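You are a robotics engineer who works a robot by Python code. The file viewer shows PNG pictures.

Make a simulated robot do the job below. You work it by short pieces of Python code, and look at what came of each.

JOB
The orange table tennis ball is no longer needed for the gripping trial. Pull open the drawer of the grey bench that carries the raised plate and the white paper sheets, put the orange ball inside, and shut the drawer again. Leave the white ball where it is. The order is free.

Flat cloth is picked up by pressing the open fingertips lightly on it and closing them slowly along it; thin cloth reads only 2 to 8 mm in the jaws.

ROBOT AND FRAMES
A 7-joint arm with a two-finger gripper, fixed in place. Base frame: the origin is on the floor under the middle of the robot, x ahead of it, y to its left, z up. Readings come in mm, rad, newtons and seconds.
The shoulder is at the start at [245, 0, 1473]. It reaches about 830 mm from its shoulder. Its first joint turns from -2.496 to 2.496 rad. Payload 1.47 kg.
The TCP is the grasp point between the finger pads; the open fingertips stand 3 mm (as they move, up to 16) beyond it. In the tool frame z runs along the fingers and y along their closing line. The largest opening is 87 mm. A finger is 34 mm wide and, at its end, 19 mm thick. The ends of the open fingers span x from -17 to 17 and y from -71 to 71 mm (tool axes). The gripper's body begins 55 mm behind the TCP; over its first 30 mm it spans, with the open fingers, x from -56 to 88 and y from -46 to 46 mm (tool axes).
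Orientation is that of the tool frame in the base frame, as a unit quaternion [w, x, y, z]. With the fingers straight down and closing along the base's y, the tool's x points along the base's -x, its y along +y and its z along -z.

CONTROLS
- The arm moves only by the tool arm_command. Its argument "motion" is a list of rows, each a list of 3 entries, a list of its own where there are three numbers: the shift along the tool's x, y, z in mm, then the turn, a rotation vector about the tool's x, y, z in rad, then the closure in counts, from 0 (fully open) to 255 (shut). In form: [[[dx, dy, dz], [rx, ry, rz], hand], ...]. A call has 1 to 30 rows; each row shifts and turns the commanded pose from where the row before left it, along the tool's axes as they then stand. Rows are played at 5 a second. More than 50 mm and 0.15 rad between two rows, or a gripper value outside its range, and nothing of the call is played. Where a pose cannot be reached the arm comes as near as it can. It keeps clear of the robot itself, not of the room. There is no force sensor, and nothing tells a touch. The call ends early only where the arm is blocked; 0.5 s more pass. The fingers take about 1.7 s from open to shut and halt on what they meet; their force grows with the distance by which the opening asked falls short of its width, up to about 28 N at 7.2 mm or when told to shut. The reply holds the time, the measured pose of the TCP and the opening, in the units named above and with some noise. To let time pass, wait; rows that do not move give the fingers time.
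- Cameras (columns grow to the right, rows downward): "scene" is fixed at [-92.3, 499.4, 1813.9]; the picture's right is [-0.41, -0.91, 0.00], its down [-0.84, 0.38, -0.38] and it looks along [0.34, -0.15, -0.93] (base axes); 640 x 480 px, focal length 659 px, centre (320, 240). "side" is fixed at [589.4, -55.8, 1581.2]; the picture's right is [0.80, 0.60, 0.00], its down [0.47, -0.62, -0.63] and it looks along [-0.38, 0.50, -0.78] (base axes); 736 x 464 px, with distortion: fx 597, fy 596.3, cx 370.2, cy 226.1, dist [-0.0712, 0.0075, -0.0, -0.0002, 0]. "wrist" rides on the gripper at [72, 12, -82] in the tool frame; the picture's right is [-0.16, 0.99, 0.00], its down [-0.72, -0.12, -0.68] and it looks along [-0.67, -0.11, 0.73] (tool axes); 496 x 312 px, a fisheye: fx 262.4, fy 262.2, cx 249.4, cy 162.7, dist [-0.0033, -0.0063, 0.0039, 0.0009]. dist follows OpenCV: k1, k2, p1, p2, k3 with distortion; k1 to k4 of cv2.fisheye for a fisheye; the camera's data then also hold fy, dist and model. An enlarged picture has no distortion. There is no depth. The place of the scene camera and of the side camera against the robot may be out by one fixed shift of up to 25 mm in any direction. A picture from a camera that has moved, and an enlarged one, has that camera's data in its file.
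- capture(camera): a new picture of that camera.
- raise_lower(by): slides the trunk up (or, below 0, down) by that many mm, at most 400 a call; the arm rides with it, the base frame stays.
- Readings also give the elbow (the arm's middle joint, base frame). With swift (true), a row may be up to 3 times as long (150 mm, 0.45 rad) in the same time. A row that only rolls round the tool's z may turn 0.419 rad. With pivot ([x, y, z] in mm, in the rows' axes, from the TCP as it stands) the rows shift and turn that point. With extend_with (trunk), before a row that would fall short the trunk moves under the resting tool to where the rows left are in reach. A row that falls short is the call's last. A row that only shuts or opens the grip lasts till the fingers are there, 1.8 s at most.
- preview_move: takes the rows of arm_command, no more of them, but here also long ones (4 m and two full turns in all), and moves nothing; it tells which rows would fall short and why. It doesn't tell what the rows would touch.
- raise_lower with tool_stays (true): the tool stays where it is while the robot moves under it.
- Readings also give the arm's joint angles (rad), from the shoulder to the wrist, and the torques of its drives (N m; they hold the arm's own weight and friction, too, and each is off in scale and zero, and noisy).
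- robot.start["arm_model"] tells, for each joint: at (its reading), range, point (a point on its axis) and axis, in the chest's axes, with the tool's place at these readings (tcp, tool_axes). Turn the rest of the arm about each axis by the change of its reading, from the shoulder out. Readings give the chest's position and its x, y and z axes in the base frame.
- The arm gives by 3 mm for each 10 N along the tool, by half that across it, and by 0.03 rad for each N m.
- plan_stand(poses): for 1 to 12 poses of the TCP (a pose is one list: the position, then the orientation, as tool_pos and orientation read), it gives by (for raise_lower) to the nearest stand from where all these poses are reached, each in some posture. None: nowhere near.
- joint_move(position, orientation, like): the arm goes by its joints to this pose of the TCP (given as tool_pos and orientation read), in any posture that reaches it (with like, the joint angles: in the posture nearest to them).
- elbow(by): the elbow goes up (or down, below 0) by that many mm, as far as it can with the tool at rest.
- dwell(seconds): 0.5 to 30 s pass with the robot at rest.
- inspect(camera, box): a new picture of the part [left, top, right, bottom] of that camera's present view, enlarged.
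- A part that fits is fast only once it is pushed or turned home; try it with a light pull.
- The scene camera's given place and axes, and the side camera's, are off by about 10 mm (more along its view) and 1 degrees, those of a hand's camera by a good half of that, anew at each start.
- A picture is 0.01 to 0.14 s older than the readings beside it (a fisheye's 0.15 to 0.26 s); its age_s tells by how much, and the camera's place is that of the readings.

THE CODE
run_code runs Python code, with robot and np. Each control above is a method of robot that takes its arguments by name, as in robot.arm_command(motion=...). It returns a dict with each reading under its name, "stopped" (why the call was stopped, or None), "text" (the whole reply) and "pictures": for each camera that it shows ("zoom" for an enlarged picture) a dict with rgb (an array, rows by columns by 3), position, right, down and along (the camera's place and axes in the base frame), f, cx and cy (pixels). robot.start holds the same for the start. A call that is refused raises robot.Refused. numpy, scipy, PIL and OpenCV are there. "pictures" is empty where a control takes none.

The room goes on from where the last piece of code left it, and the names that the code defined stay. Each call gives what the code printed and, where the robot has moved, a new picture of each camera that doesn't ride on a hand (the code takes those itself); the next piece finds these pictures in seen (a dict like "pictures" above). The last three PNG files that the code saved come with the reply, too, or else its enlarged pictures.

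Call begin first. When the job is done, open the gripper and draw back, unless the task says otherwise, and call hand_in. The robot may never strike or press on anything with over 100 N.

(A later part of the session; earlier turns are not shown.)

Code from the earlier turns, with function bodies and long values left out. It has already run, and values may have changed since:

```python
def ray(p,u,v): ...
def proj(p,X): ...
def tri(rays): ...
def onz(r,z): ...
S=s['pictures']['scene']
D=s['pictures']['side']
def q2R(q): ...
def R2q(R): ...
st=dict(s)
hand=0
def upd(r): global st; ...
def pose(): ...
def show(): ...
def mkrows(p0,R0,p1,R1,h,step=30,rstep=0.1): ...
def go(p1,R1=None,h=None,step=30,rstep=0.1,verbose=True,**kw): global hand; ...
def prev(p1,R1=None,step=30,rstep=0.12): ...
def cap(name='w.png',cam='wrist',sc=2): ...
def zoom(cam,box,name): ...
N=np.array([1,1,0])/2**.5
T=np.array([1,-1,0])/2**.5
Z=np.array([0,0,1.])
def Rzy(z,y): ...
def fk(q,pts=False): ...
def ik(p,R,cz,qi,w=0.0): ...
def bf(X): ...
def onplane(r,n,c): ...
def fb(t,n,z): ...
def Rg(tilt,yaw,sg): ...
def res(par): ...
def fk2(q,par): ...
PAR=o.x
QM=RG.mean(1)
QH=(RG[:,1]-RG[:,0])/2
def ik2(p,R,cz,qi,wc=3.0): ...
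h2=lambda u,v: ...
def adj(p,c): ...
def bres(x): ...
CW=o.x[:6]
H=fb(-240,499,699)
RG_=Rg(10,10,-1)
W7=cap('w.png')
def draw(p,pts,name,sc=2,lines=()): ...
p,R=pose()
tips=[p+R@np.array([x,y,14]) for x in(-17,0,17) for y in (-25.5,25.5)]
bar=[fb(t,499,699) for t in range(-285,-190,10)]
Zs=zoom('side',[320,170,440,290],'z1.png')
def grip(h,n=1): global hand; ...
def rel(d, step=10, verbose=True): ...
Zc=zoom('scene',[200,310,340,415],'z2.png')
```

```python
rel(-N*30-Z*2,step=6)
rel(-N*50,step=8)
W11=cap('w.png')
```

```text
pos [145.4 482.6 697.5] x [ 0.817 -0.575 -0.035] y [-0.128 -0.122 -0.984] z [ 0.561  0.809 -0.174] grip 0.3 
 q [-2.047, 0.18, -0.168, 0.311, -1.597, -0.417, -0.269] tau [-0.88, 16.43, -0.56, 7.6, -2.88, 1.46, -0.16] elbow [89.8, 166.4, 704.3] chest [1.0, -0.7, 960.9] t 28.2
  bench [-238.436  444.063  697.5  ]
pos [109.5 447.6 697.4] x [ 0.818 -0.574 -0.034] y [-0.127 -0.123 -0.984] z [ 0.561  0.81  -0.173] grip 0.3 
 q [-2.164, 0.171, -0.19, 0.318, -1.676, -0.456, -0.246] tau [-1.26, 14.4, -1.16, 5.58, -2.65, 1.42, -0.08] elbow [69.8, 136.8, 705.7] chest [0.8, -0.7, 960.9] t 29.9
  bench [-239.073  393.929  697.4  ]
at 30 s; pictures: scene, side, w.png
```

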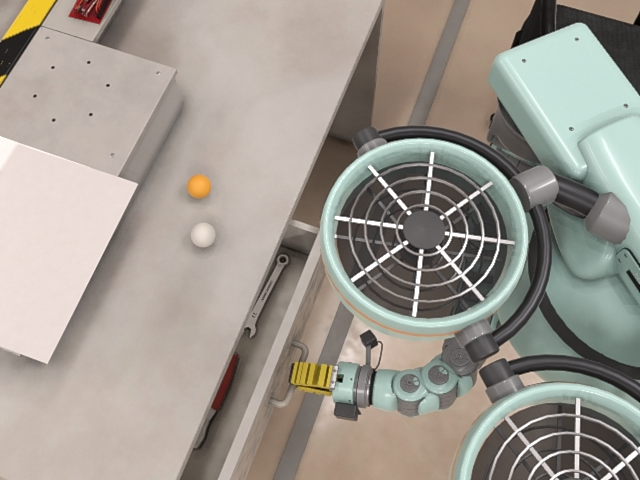

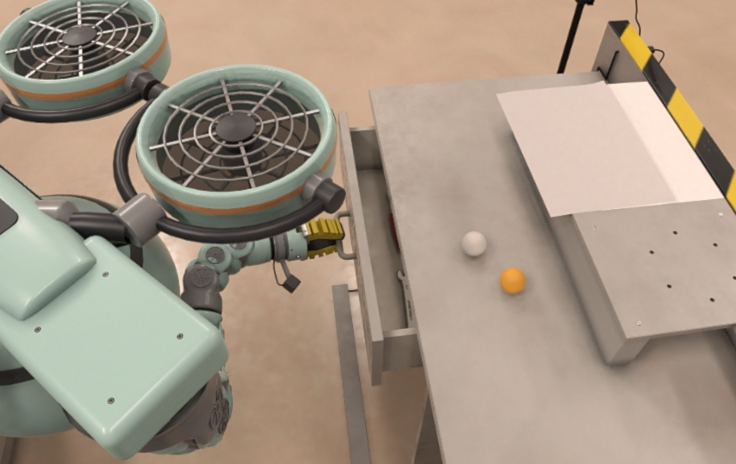

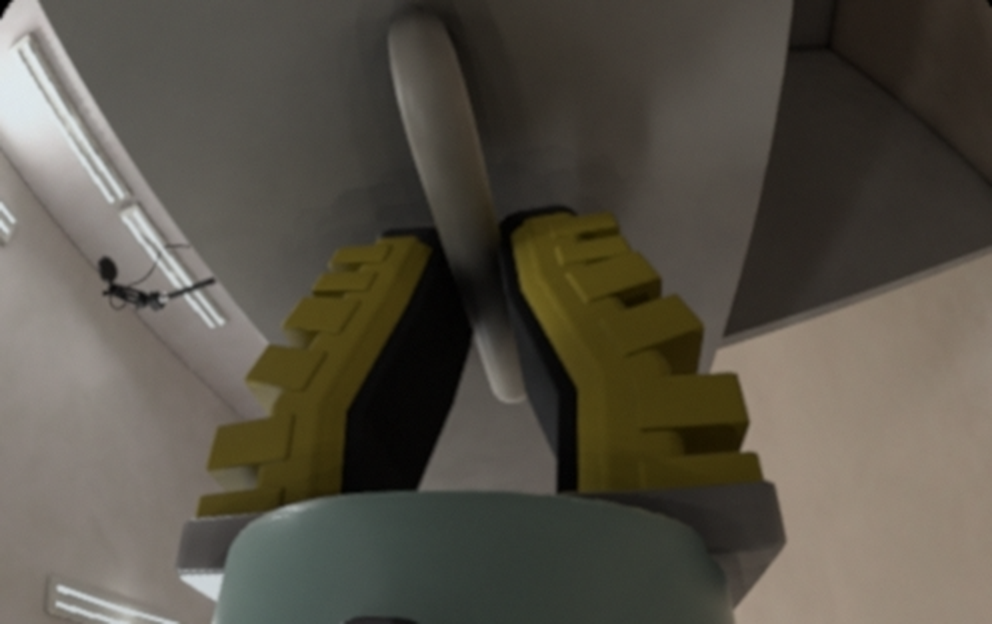

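```python
p,R=pose()
r=prev(p-N*150,R,step=10)
rel(-N*55-Z*1,step=8)
rel(-N*50,step=6)
W12=cap('w.png')
```

```text
every row is in reach
pos [ 70.  407.4 697. ] x [ 0.818 -0.574 -0.034] y [-0.127 -0.123 -0.984] z [ 0.561  0.81  -0.173] grip 0.3 
 q [-2.18, 0.171, -0.293, 0.295, -1.883, -0.489, -0.169] tau [-1.17, 13.49, -2.68, 3.85, -2.54, 1.65, -0.11] elbow [45.0, 107.3, 710.0] chest [1.1, -0.9, 960.7] t 31.7
  bench [-238.578  337.573  697.   ]
pos [ 33.5 371.8 697.1] x [ 0.817 -0.576 -0.034] y [-0.127 -0.121 -0.985] z [ 0.563  0.808 -0.172] grip 0.3 
 q [-2.403, 0.192, -0.211, 0.265, -1.758, -0.553, -0.052] tau [-0.99, 13.53, -2.74, 2.6, -2.07, 3.14, -0.02] elbow [32.5, 90.0, 722.2] chest [1.1, -0.5, 979.9] t 34.4
  bench [-239.214  286.59   697.1  ]
at 34 s; pictures: scene, side, w.png
```

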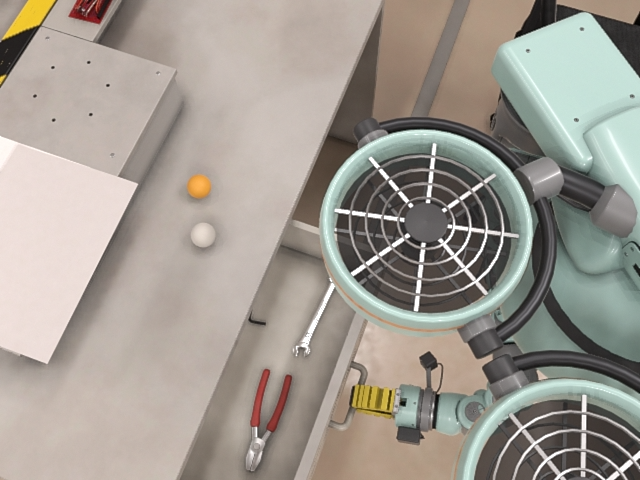

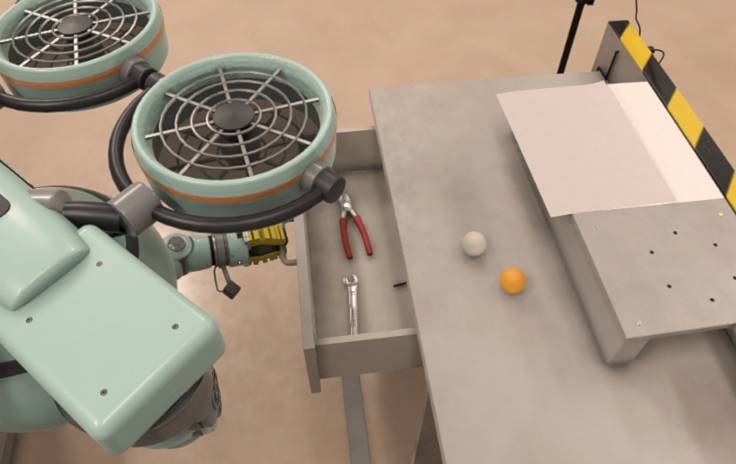

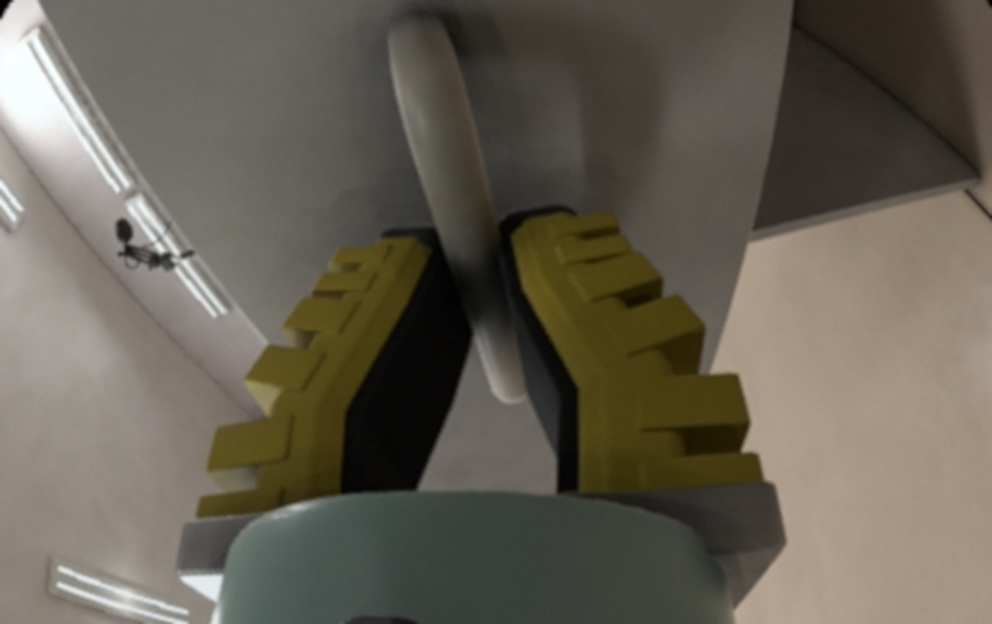

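```python
Zs=zoom('side',[250,110,450,400],'z1.png')
Zc=zoom('scene',[160,210,400,480],'z2.png')
for nm,a,b in [('hex tip',(265,323),(395,286)),('pl handle rear',(268,371),(370,254)),('pl handle front',(289,376),(350,258)),('wrench head',(301,352),(351,279)),('pl pivot',(258,443),(349,208))]:
    X,e=tri([ray(S,*a),ray(D,*b)]);print(nm,bf(X),e)
p,R=pose()
r=prev(p-N*60,R,step=10)
```

```text
hex tip [-157.766  502.352  629.577] [6.8, 6.8]
pl handle rear [-237.967  464.238  631.066] [8.0, 8.0]
pl handle front [-233.133  424.758  632.028] [7.1, 7.1]
wrench head [-184.844  420.893  630.069] [7.3, 7.3]
pl pivot [-358.944  434.432  635.634] [10.0, 10.0]
would fall short: row 6 (row 6: the arm would meet the robot's body; short by 5.0 mm and 0.0 rad; no clear posture reaches the last pose from here; it does with the tool turned by [-0.122, 0.122, 0.192] rad about the base axes; with extend_with the robot looks for a place from which the rows are in reach)
at 34 s; pictures: scene, side, z1.png, z2.png
```

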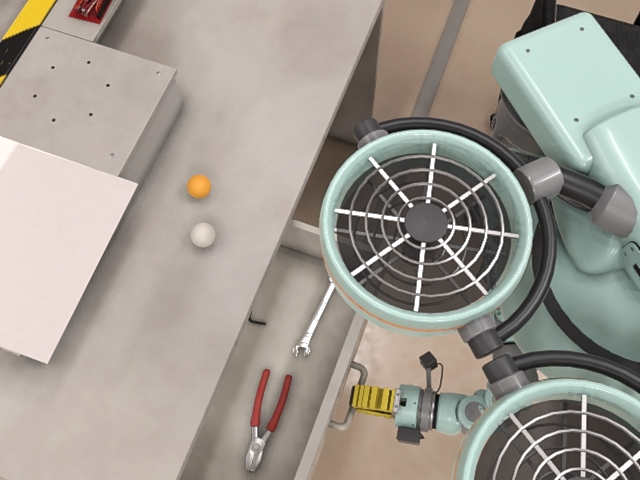

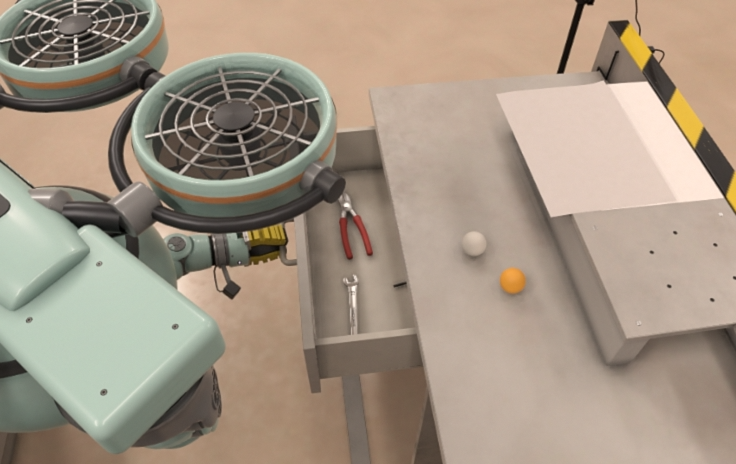

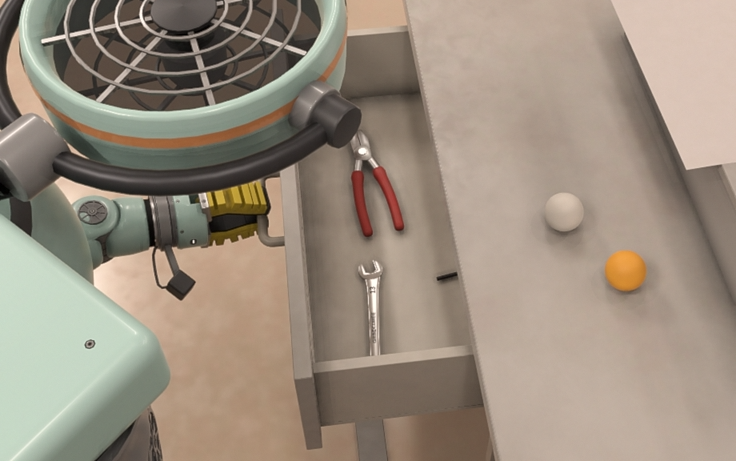

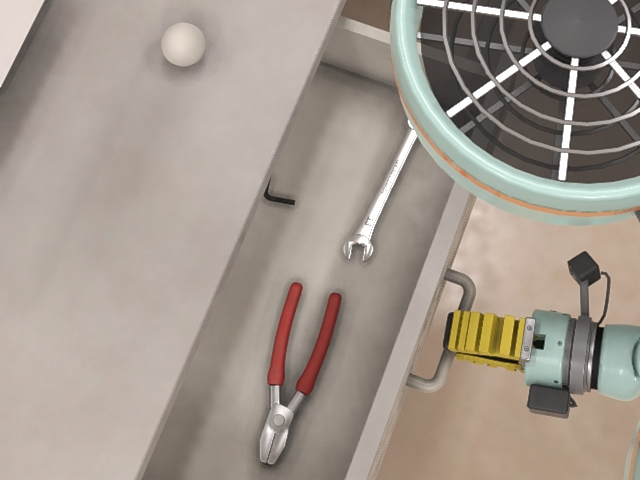

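```python
P_OPEN=pose()[0].copy()
grip(200);grip(110,2)
rel(-N*42,step=7)
W13=cap('w.png')
```

```text
pos [ 32.3 370.6 697.3] x [ 0.818 -0.575 -0.033] y [-0.126 -0.123 -0.984] z [ 0.562  0.809 -0.173] grip 20.8 
 q [-2.409, 0.194, -0.211, 0.262, -1.756, -0.555, -0.045] tau [0.28, 9.04, -0.68, 2.66, -1.78, 0.01, -0.11] elbow [30.3, 87.6, 726.5] chest [0.7, -0.0, 980.3] t 35.3
pos [ 32.1 370.6 697.2] x [ 0.818 -0.575 -0.033] y [-0.126 -0.123 -0.984] z [ 0.562  0.809 -0.173] grip 51.1 
 q [-2.409, 0.194, -0.209, 0.262, -1.756, -0.555, -0.045] tau [0.37, 9.08, -0.64, 2.57, -1.86, -0.05, -0.06] elbow [30.3, 87.6, 726.5] chest [0.4, -0.0, 980.3] t 36.5
STOPPED clock: 37.4
tool_pos: [28.7, 368.1, 697.8]
orientation: [-0.617, 0.727, -0.241, 0.182]
grip_width: 51.1
joint angles: [-2.438, 0.194, -0.201, 0.269, -1.745, -0.56, -0.068]
joint torques: [0.3, 9.19, -0.71, 2.36, -1.88, -0.01, 0.01]
elbow: [28.5, 88.2, 719.1]
joints allow a turn about the tool's z of: [0.0, -3.142]
trunk travel left (down, up): [-349.0, 891.0]
chest position: [-0.2, 1.0, 974.1]
chest axes: [[1.0, 0.0, 0.0002], [0.0, 1.0, 0.0001], [-0.0002, -0.0001, 1.0]]
stopped in row 3: the arm was blocked (arm near the robot's body); the commanded pose is now the measured one
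pos [ 28.7 368.1 697.8] x [ 0.818 -0.575 -0.033] y [-0.126 -0.123 -0.984] z [ 0.562  0.809 -0.173] grip 51.1 
 q [-2.438, 0.194, -0.201, 0.269, -1.745, -0.56, -0.068] tau [0.3, 9.19, -0.71, 2.36, -1.88, -0.01, 0.01] elbow [28.5, 88.2, 719.1] chest [-0.2, 1.0, 974.1] t 37.4
  bench [-239.992  280.58   697.8  ]
at 37 s; pictures: scene, side, w.png
```

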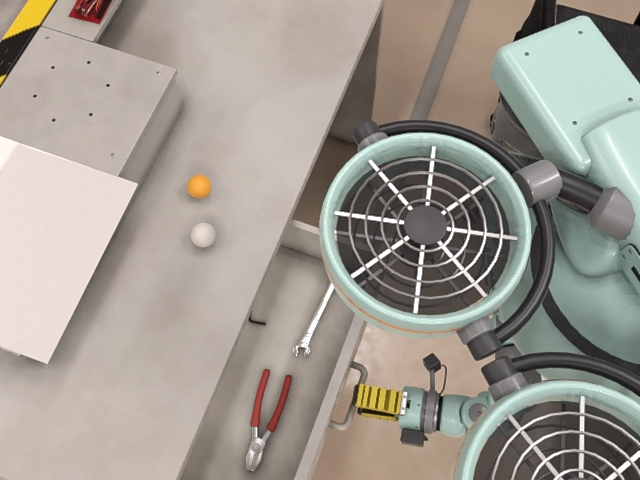

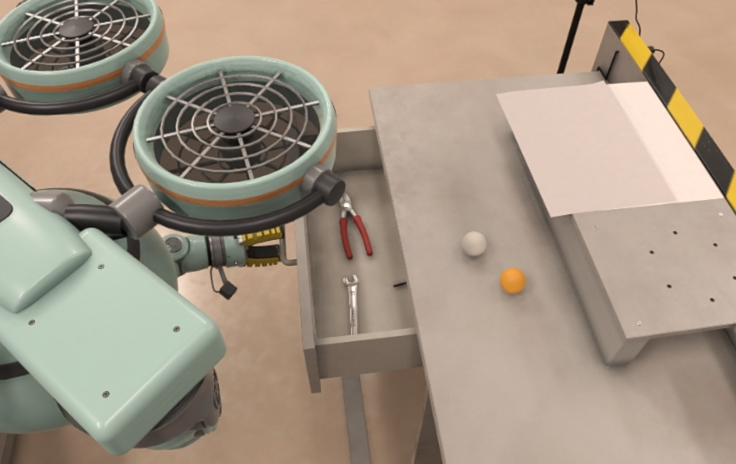

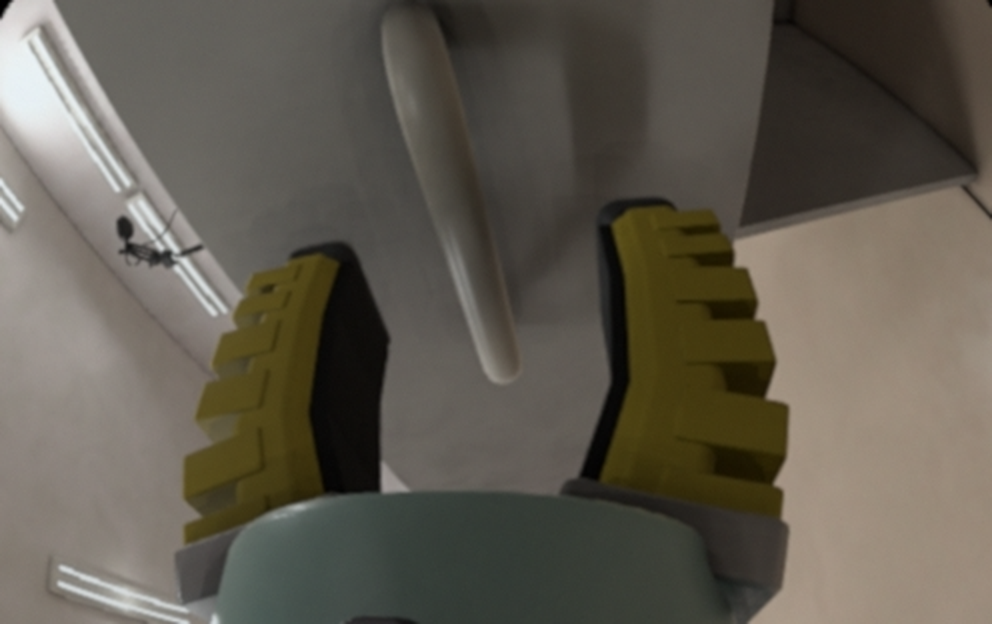

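```python
q=np.array(st['joint angles']);cz=st['chest position'][2]
P=fk2(q,PAR)[2];print(np.c_[P,np.linalg.norm(P,axis=1)].round())
for tilt,yaw,t,n,c in [(10,10,-240,281,974),(10,10,-240,281,1000),(10,25,-240,281,974),(10,25,-240,281,1010),(10,25,-270,255,1010),(20,25,-270,255,1030),(20,25,-300,255,1030),(10,10,-330,270,1000),(20,20,-330,270,1030),(30,25,-270,255,1060),(30,35,-270,255,1060)]:
    qq,e=ik2(fb(t,n,698),Rg(tilt,yaw,-1),c,q)
    P=fk2(qq,PAR)[2]
    print(tilt,yaw,t,n,c,'err',round(e,1),qq.round(2),'min dist',np.linalg.norm(P[2:],axis=1).min().round())
```

```text
[[ 245.    0.   85.  259.]
 [ 245.    0.    3.  245.]
 [ 238.    6.  -44.  242.]
 [ 224.   18.  -89.  242.]
 [ 205.   34. -128.  244.]
 [ 179.   44. -166.  248.]
 [ 148.   45. -204.  256.]
 [ 112.   53. -231.  262.]
 [  72.   67. -249.  267.]
 [  30.   86. -255.  270.]
 [ -11.  109. -249.  272.]
 [ -52.  132. -243.  282.]
 [ -75.  174. -243.  308.]
 [ -73.  220. -247.  339.]
 [ -39.  269. -257.  374.]
 [  30.  368. -278.  462.]]
10 10 -240 281 974 err 0.0 [-2.09  0.18 -0.42  0.21 -2.08 -0.55  0.03] min dist 245.0
10 10 -240 281 1000 err 0.0 [-2.05  0.19 -0.41  0.17 -2.05 -0.56  0.15] min dist 245.0
10 25 -240 281 974 err 0.0 [-2.2   0.09 -0.41  0.34 -2.12 -0.39 -0.14] min dist 247.0
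10 25 -240 281 1010 err 0.0 [-2.12  0.09 -0.4   0.3  -2.15 -0.39  0.03] min dist 247.0
10 25 -270 255 1010 err 0.0 [-2.08  0.15 -0.41  0.21 -2.14 -0.46  0.15] min dist 246.0
20 25 -270 255 1030 err 0.0 [-2.07  0.15 -0.43  0.23 -1.97 -0.44  0.09] min dist 246.0
20 25 -300 255 1030 err 0.0 [-2.    0.21 -0.42  0.15 -1.88 -0.47  0.22] min dist 245.0
10 10 -330 270 1000 err 18.0 [-2.46  0.4  -0.12 -0.02 -1.42 -0.54  0.51] min dist 184.0
20 20 -330 270 1030 err 0.2 [-2.18  0.38 -0.28 -0.02 -1.46 -0.5   0.55] min dist 212.0
30 25 -270 255 1060 err 0.0 [-2.02  0.15 -0.43  0.24 -1.78 -0.44  0.06] min dist 246.0
30 35 -270 255 1060 err 0.0 [-2.06  0.1  -0.43  0.31 -1.72 -0.35 -0.09] min dist 247.0
at 37 s; pictures: none, as the robot has not moved
```

```python
r=prev(fb(-250,270,698),Rg(15,24,-1),step=5,rstep=0.03)
r=prev(fb(-270,250,698),Rg(20,28,-1),step=5,rstep=0.03)
```

```text
every row is in reach
every row is in reach
at 37 s; pictures: scene, side
```

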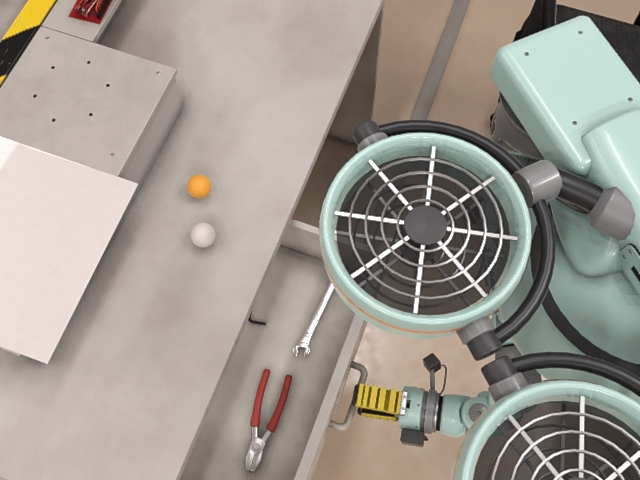

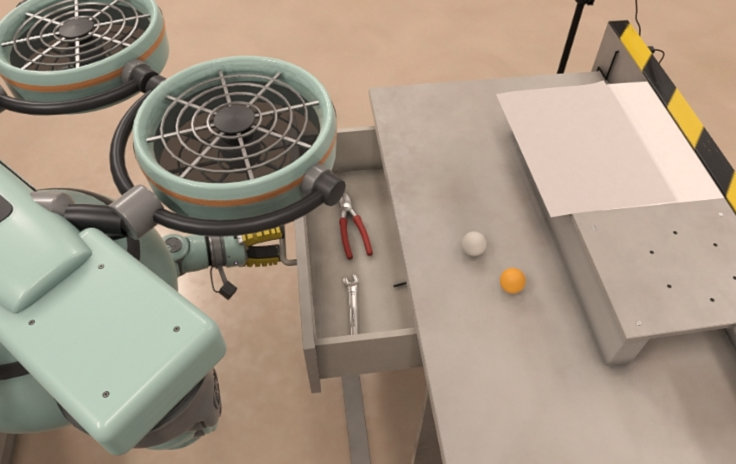

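```python
r=upd(robot.raise_lower(by=25,tool_stays=True));print(r['stopped']);show()
if not r['stopped']:
    r=go(fb(-250,270,698),Rg(15,24,-1),step=5,rstep=0.03)
    if not r['stopped']:
        r=go(fb(-270,245,698),Rg(20,28,-1),step=5,rstep=0.03)
print(bf(pose()[0]))
W13=cap('w.png')
```

```text
the arm was blocked (arm near the robot's body); the commanded pose is now the measured one
pos [ 27.6 368.5 694.3] x [ 0.818 -0.574 -0.035] y [-0.126 -0.12  -0.985] z [ 0.561  0.81  -0.17 ] grip 51.1 
 q [-2.449, 0.195, -0.194, 0.265, -1.73, -0.562, -0.051] tau [0.4, 9.17, -0.31, 2.61, -1.8, -0.1, 0.03] elbow [29.3, 86.1, 717.3] chest [0.3, 0.5, 978.6] t 38.3
[-241.053  280.085  694.3  ]
at 38 s; pictures: scene, side, w.png
```

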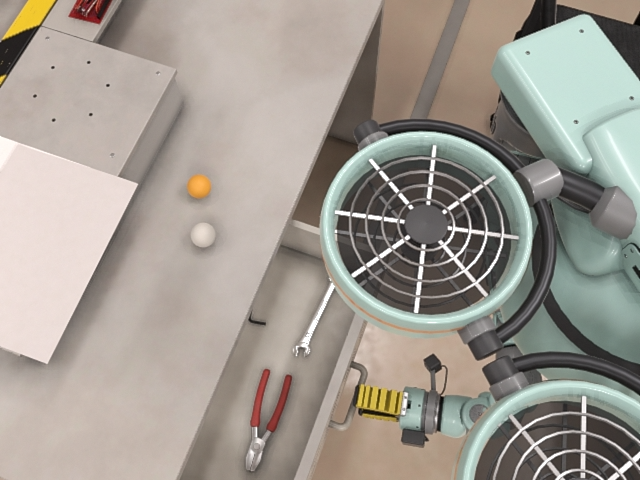

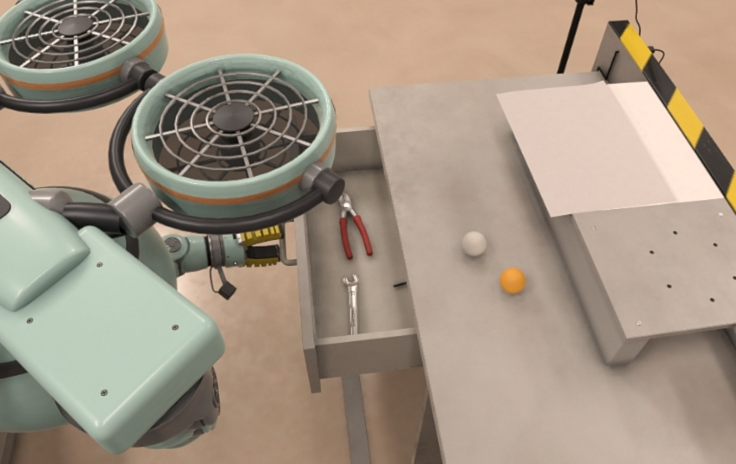

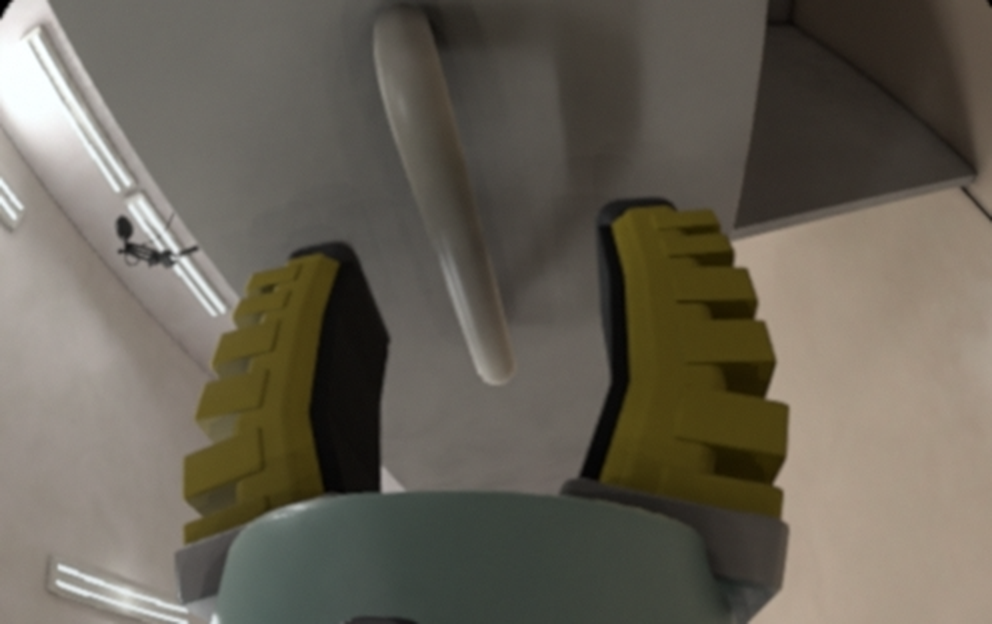

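```python
r=go(fb(-238,280,697),Rg(10,25,-1),step=5,rstep=0.03)
print(bf(pose()[0]))
P=fk2(np.array(st['joint angles']),PAR)[2];print(np.linalg.norm(P,axis=1).round())
W13=cap('w.png')
```

```text
pos [ 30.8 365.4 696.9] x [ 0.932 -0.354 -0.075] y [-0.133 -0.141 -0.981] z [ 0.336  0.925 -0.178] grip 51.1 
 q [-2.231, 0.089, -0.398, 0.349, -2.084, -0.393, -0.159] tau [0.03, 8.01, -2.21, 2.37, -1.53, 0.12, 0.01] elbow [55.7, 38.5, 720.4] chest [0.0, -0.2, 977.3] t 40.5
[-236.598  280.156  696.9  ]
[259. 245. 247. 255. 268. 275. 275. 274. 271. 267. 262. 266. 286. 316.
 359. 460.]
at 41 s; pictures: scene, side, w.png
```

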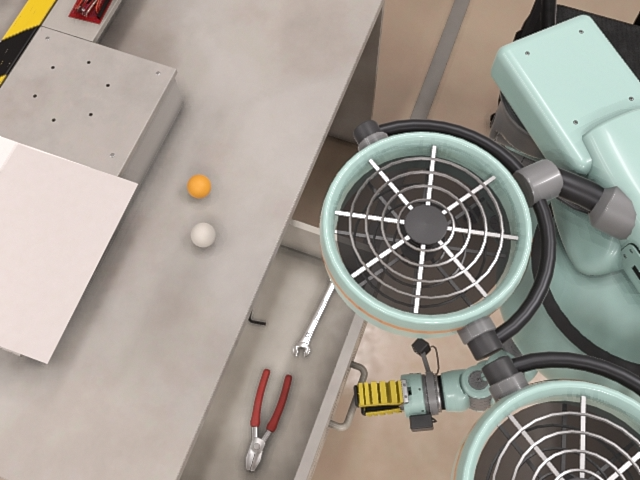

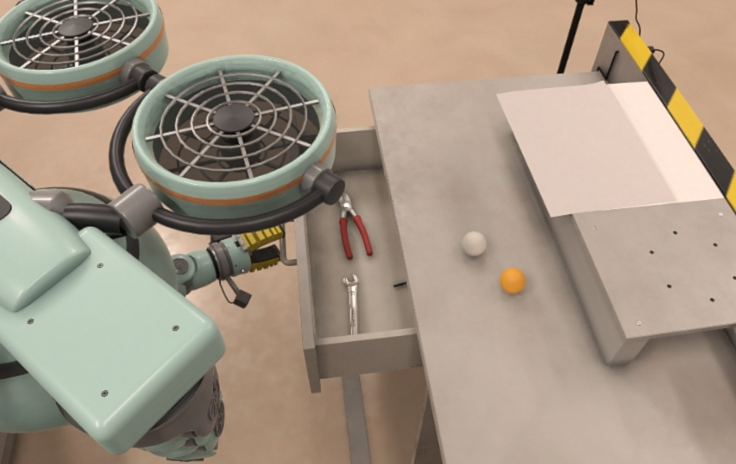

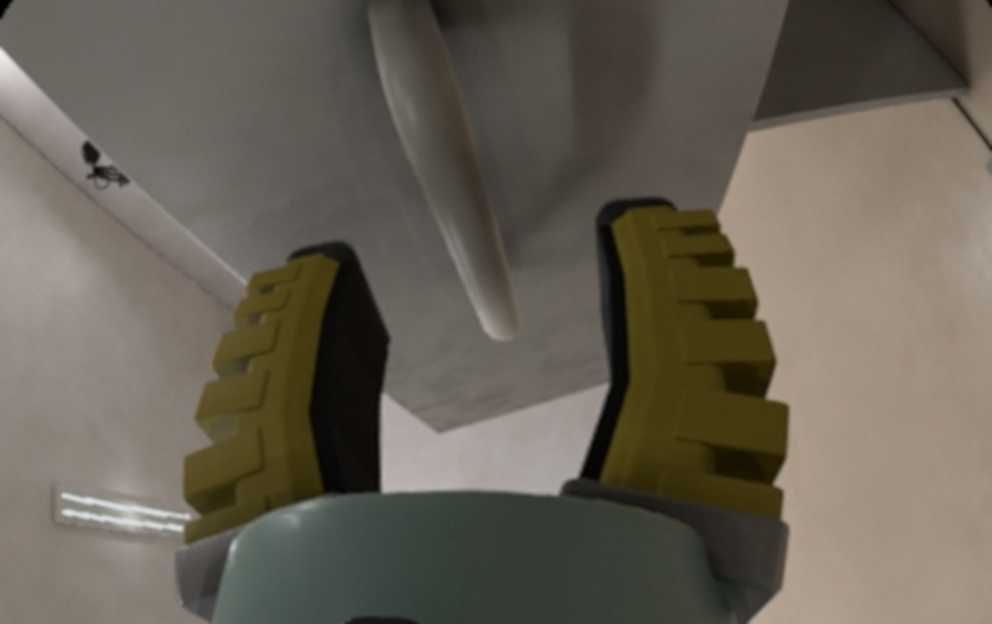

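```python
r=go(fb(-245,243,695),Rg(16,33,-1),step=5,rstep=0.03)
print(bf(pose()[0]))
P=fk2(np.array(st['joint angles']),PAR)[2];print(np.linalg.norm(P,axis=1).round())
W13=cap('w.png')
Zc=zoom('scene',[300,330,460,450],'z2.png')
```

```text
pos [ -3.  344.6 694.1] x [ 0.952 -0.252 -0.172] y [-0.23  -0.223 -0.947] z [ 0.2    0.942 -0.27 ] grip 51.1 
 q [-2.244, 0.072, -0.487, 0.37, -2.11, -0.349, -0.18] tau [0.65, 7.07, -2.7, 2.39, -1.26, 0.26, -0.02] elbow [48.5, 15.7, 734.2] chest [-0.2, -0.1, 976.8] t 42.4
[-245.79   241.548  694.1  ]
[259. 245. 247. 256. 271. 276. 270. 263. 254. 246. 238. 240. 259. 291.
 338. 444.]
at 42 s; pictures: scene, side, w.png, z2.png
```

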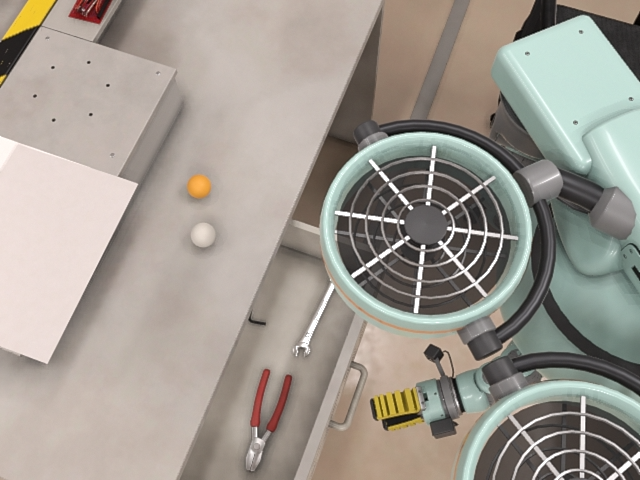

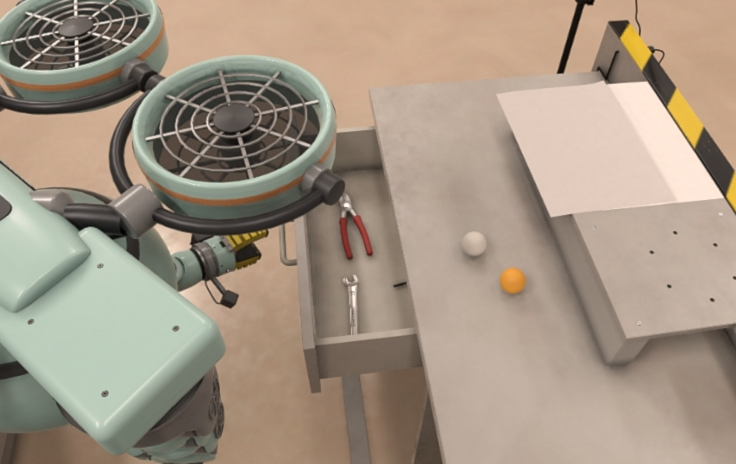

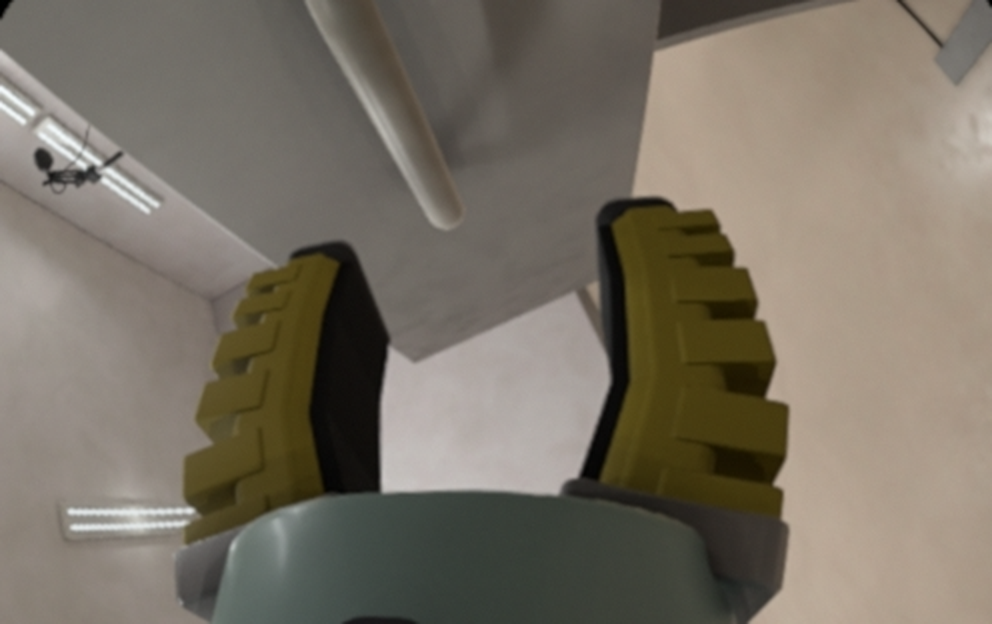

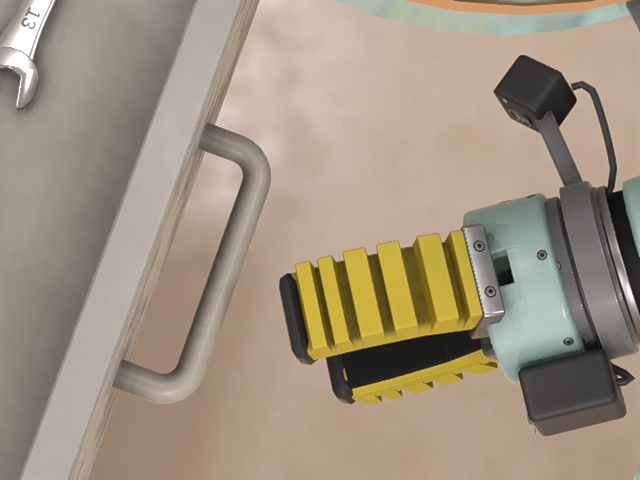

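```python
r=upd(robot.raise_lower(by=270));print(r['stopped']);show()
B=np.array([452,481,820.]);print(bf(B))
rad=(B-[245,0,0])*[1,1,0];rad/=np.linalg.norm(rad)
def Rt(tilt,dirv,x):
    a=np.radians(tilt);z=-Z*np.cos(a)+dirv*np.sin(a)
    return Rzy(z,np.cross(z,x))
qi=np.array([-1.2,0.4,0,0.1,0,-0.4,0.0])
for tilt in (0,5,10,15,20):
  for cz in (1000,1050,1100,1150,1200):
    out=[]
    for dz in (0,70):
        q,e=ik2(B+Z*dz,Rt(tilt,rad,T),cz,qi)
        P=fk2(q,PAR)[2]+[0,0,cz]
        out.append((round(e),round(float(np.max(np.abs(q-QM)/QH)),2),round(P[:11,2].min())))
    print(tilt,cz,out,q.round(2))
```

```text
None
pos [ -3.1 345.6 964.1] x [ 0.952 -0.252 -0.172] y [-0.23  -0.223 -0.947] z [ 0.2    0.942 -0.27 ] grip 51.1 
 q [-2.225, 0.068, -0.496, 0.365, -2.135, -0.346, -0.166] tau [0.22, 7.56, -3.18, 2.12, -1.44, 0.25, -0.12] elbow [48.2, 18.1, 1005.8] chest [-0.1, -0.4, 1246.2] t 46.4
[-20.506 659.731 820.   ]
0 1000 [(12, 0.94, 947), (22, 1.0, 951)] [-1.16  0.65 -0.    0.04  0.   -0.67 -1.19]
0 1050 [(9, 0.87, 993), (14, 0.96, 999)] [-1.16  0.63 -0.    0.01  0.   -0.62 -1.19]
0 1100 [(10, 0.8, 1039), (10, 0.9, 1045)] [-1.16  0.59 -0.    0.01  0.   -0.59 -1.19]
0 1150 [(14, 0.73, 1069), (9, 0.83, 1091)] [-1.16  0.55 -0.    0.01  0.   -0.56 -1.19]
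0 1200 [(22, 0.67, 1080), (12, 0.76, 1134)] [-1.16  0.52 -0.    0.01 -0.   -0.51 -1.19]
5 1000 [(0, 0.91, 945), (9, 1.0, 951)] [-1.16  0.65 -0.    0.04  0.   -0.66 -1.19]
5 1050 [(0, 0.85, 991), (1, 0.96, 999)] [-1.16  0.62 -0.    0.02  0.   -0.61 -1.19]
5 1100 [(0, 0.79, 1037), (0, 0.87, 1043)] [-0.96  0.57 -0.14  0.04  0.04 -0.6  -1.11]
5 1150 [(2, 0.73, 1066), (0, 0.81, 1089)] [-0.93  0.54 -0.16  0.03  0.01 -0.55 -1.11]
5 1200 [(10, 0.66, 1076), (0, 0.75, 1127)] [-1.08  0.51 -0.06  0.02 -0.01 -0.51 -1.16]
10 1000 [(0, 0.9, 943), (0, 0.98, 949)] [-0.97  0.63 -0.12  0.07  0.07 -0.66 -1.12]
10 1050 [(0, 0.84, 989), (0, 0.92, 995)] [-0.75  0.59 -0.27  0.08  0.08 -0.63 -1.03]
10 1100 [(0, 0.77, 1026), (0, 0.86, 1040)] [-0.66  0.55 -0.34  0.08  0.02 -0.59 -1.01]
10 1150 [(0, 0.7, 1054), (0, 0.8, 1082)] [-0.65  0.51 -0.35  0.06 -0.05 -0.55 -1.02]
10 1200 [(0, 0.63, 1068), (0, 0.73, 1114)] [-0.69  0.48 -0.32  0.05 -0.1  -0.5  -1.04]
15 1000 [(0, 0.9, 939), (0, 0.97, 947)] [-0.69  0.61 -0.31  0.11  0.12 -0.66 -1.01]
15 1050 [(0, 0.85, 972), (0, 0.92, 992)] [-0.56  0.56 -0.4   0.12  0.03 -0.62 -0.98]
15 1100 [(0, 0.8, 997), (0, 0.87, 1032)] [-0.51  0.51 -0.45  0.12 -0.09 -0.59 -0.99]
15 1150 [(0, 0.73, 1026), (0, 0.82, 1058)] [-0.52  0.46 -0.45  0.12 -0.21 -0.56 -1.03]
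15 1200 [(0, 0.62, 1056), (0, 0.76, 1084)] [-0.56  0.42 -0.42  0.12 -0.28 -0.52 -1.06]
20 1000 [(0, 0.92, 920), (0, 0.96, 944)] [-0.53  0.58 -0.41  0.15  0.06 -0.65 -0.97]
20 1050 [(0, 0.91, 932), (0, 0.92, 985)] [-0.46  0.52 -0.49  0.17 -0.11 -0.63 -1.  ]
20 1100 [(0, 0.86, 955), (0, 0.92, 995)] [-0.54  0.43 -0.47  0.21 -0.33 -0.63 -1.11]
20 1150 [(0, 0.78, 987), (0, 0.88, 1015)] [-0.63  0.37 -0.43  0.23 -0.42 -0.6  -1.19]
20 1200 [(0, 0.67, 1023), (0, 0.81, 1044)] [-0.67  0.34 -0.39  0.22 -0.43 -0.55 -1.21]
at 46 s; pictures: scene, side
```

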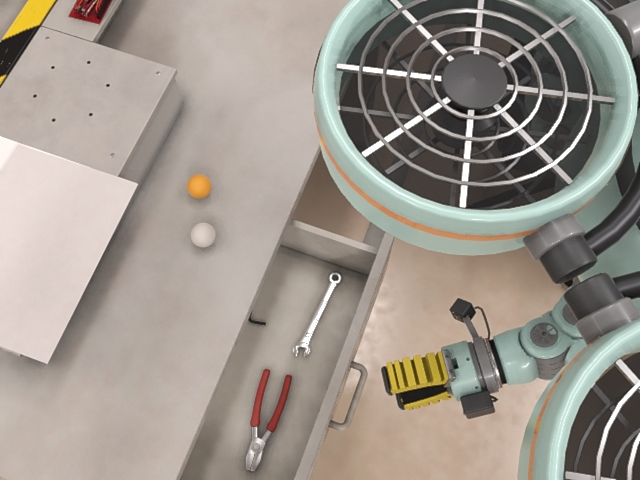

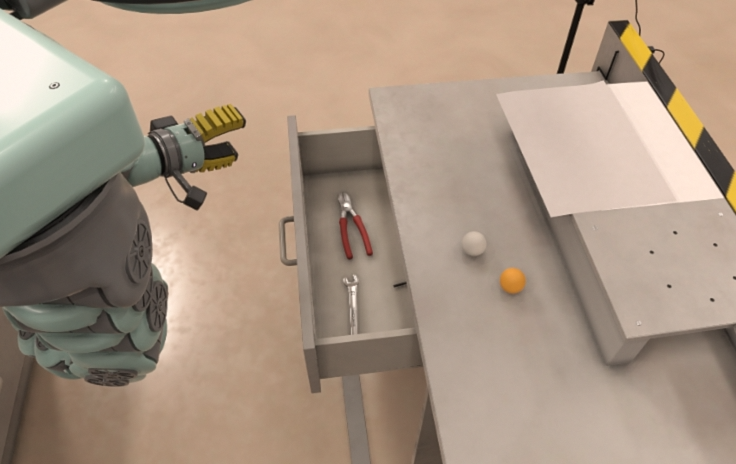

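```python
RP=Rt(10,N,T)
tg=fb(-150,400,930)
r=prev(tg,RP)
if 'every row' in r['text']:
    r=go(tg,RP,step=20,rstep=0.07)
    WA=cap('wa.png')
    r=go(fb(20,440,900),RP,step=20,rstep=0.07)
    WB=cap('wb.png')
```

```text
would fall short: row 2 (row 2: the arm would meet the robot's body; short by 10.0 mm and 0.052 rad; another posture of the arm reaches the last pose; with extend_with the robot looks for a place from which the rows are in reach)
at 46 s; pictures: scene, side
```

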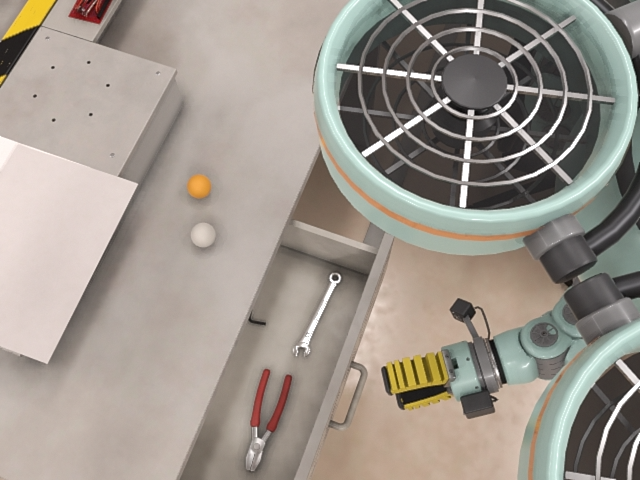

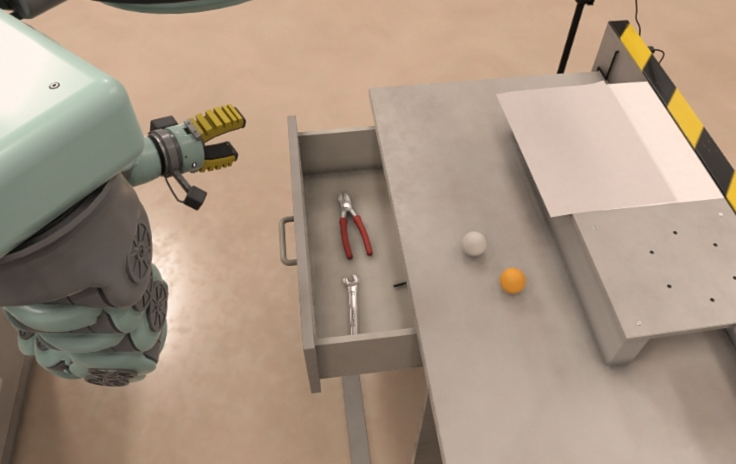

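```python
def safe(tg,R,step=20,rstep=0.07):
    p0,R0=pose()
    rows=mkrows(p0,R0,np.array(tg,float),R,hand,max(step,25),max(rstep,0.1))
    r=robot.preview_move(motion=rows)
    if 'every row' not in r['text']:
        print('NOT MOVED',r['text']); return False
    r=go(tg,R,step=step,rstep=rstep); print('  bench',bf(pose()[0])); return not r['stopped']
ok=safe(fb(-220,460,930),Rg(20,30,-1))
ok=ok and safe(fb(-150,440,900),RP)
if ok:
    WA=cap('wa.png')
    ok=safe(fb(10,440,880),RP)
    WB=cap('wb.png')
```

```text
pos [171.  478.8 931. ] x [ 0.931 -0.319 -0.179] y [-0.271 -0.273 -0.923] z [ 0.246  0.907 -0.341] grip 51.1 
 q [-1.496, 0.038, -0.497, 0.379, -1.477, -0.164, -0.862] tau [0.74, 8.15, -3.63, 2.29, -0.29, 0.8, 0.02] elbow [109.1, 127.8, 996.5] chest [-0.1, -0.5, 1245.8] t 49.2
  bench [-217.647  459.478  931.   ]
pos [204.3 419.1 900.5] x [ 0.705 -0.71  -0.001] y [-0.7   -0.695 -0.168] z [ 0.119  0.119 -0.986] grip 51.1 
 q [-1.234, 0.213, -0.525, 0.33, -1.033, -0.644, -0.916] tau [0.81, 8.22, -3.9, 2.12, -0.14, 0.11, 0.01] elbow [160.6, 231.7, 1073.5] chest [1.0, 0.2, 1245.5] t 52.9
  bench [-151.887  440.81   900.5  ]
pos [319.5 304.  879.7] x [ 0.71  -0.704 -0.001] y [-0.693 -0.699 -0.174] z [ 0.122  0.124 -0.985] grip 51.1 
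 q [-1.34, 0.086, -0.541, 0.559, -1.318, -0.632, -1.681] tau [0.12, 6.9, -1.01, 0.9, -0.04, 0.06, 0.03] elbow [167.3, 176.0, 1050.3] chest [-0.6, -0.3, 1247.7] t 55.1
  bench [ 10.96  440.881 879.7  ]
at 55 s; pictures: scene, side, wa.png, wb.png
```

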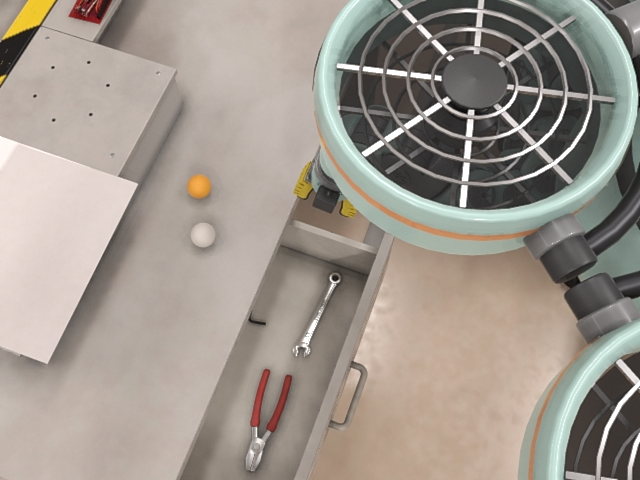

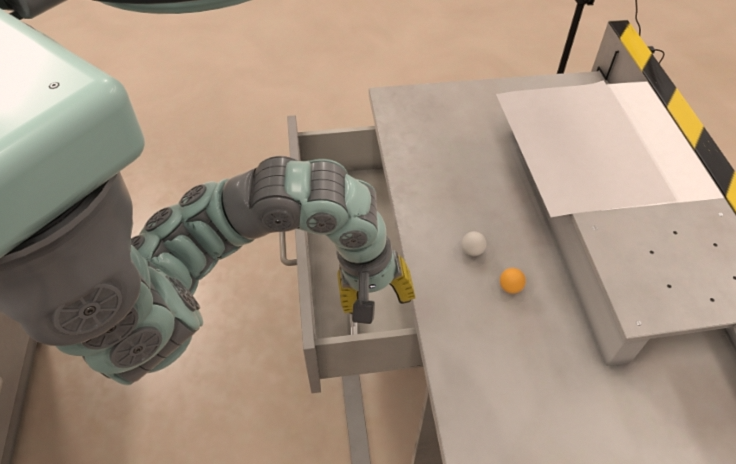

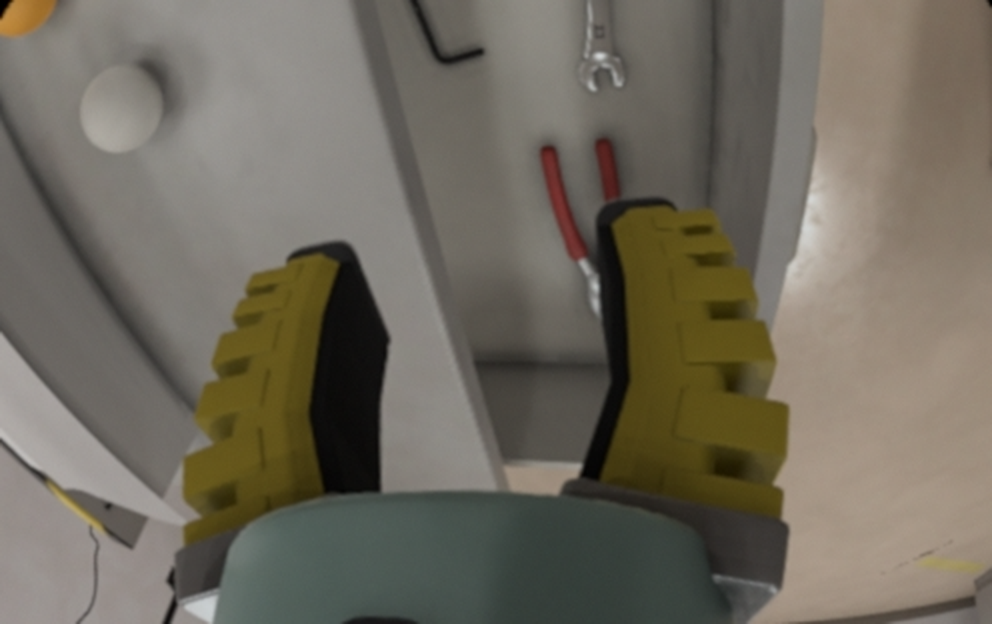

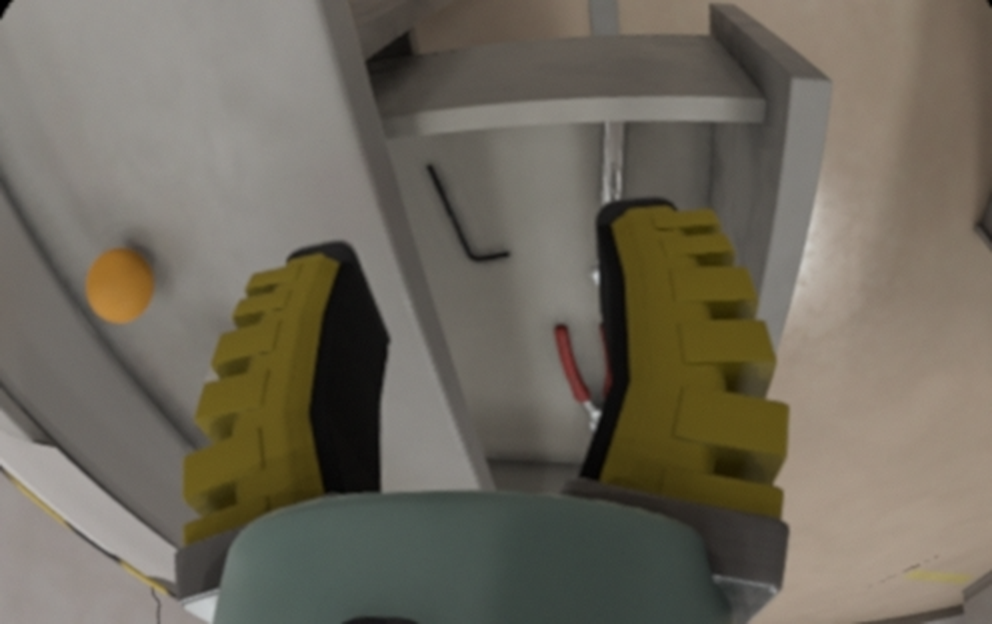

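```python
A_=adj(WA,CW);B_=adj(WB,CW)
for nm,a,b in [('hex tip',(483,51),(508,254)),('hex corner',(444,60),(474,258)),('pl handle',(548,150),(561,327))]:
    X,e=tri([ray(A_,*h2(*a)),ray(B_,*h2(*b))]);print(nm,bf(X),e)
print('front top corner',[bf(onz(ray(B_,*h2(*q)),774)) for q in [(792,79),(831,80)]])
print('front inner edge',[bf(onz(ray(A_,*h2(*q)),774)) for q in [(784,20),(762,240)]])
print('floor front edge',[bf(onz(ray(A_,*h2(*q)),625)) for q in [(716,20),(709,190)]])
print('side wall top',[bf(onplane(ray(B_,*h2(*q)),N,338)) for q in [(763,99),(762,122)]])
print('table edge',[bf(onz(ray(B_,*h2(*q)),800)) for q in [(322,10),(395,250),(475,485)]])
ok=safe(fb(10,560,935),RP) and safe(fb(-5,655,925),RP)
WC=cap('wc.png')
```

```text
hex tip [-158.872  501.909  623.407] [2.8, 2.8]
hex corner [-161.331  530.946  624.078] [2.9, 2.9]
pl handle [-240.652  465.982  624.238] [2.1, 2.1]
front top corner [array([ 29.686, 345.643, 774.   ]), array([ 30.683, 329.498, 774.   ])]
front inner edge [array([-114.73,  341.36,  774.  ]), array([-221.079,  342.135,  774.   ])]
floor front edge [array([-145.234,  339.478,  625.   ]), array([-277.911,  342.126,  625.   ])]
side wall top [array([ -0.839, 338.   , 711.002]), array([-12.948, 338.   , 712.241])]
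table edge [array([ 73.501, 503.386, 800.   ]), array([-27.372, 504.004, 800.   ]), array([-219.807,  507.903,  800.   ])]
pos [402.8 387.9 934.7] x [ 0.703 -0.711 -0.002] y [-0.701 -0.692 -0.174] z [ 0.123  0.124 -0.985] grip 51.1 
 q [-0.84, 0.22, -0.508, 0.391, -1.023, -0.684, -1.508] tau [0.52, 8.48, -3.04, 2.01, -0.03, 0.17, -0.01] elbow [277.1, 250.3, 1087.7] chest [-0.7, -0.4, 1247.7] t 56.9
  bench [ 10.536 559.109 934.7  ]
pos [455.7 467.7 926.4] x [ 0.71  -0.704  0.006] y [-0.693 -0.7   -0.175] z [ 0.127  0.12  -0.985] grip 51.1 
 q [-0.691, 0.433, -0.337, 0.103, -0.262, -0.539, -1.058] tau [0.49, 8.86, -1.18, 4.15, -0.16, -0.09, 0.0] elbow [383.3, 284.4, 1136.4] chest [-0.6, -0.3, 1247.7] t 58.5
  bench [ -8.485 652.942 926.4  ]
at 58 s; pictures: scene, side, wc.png
```

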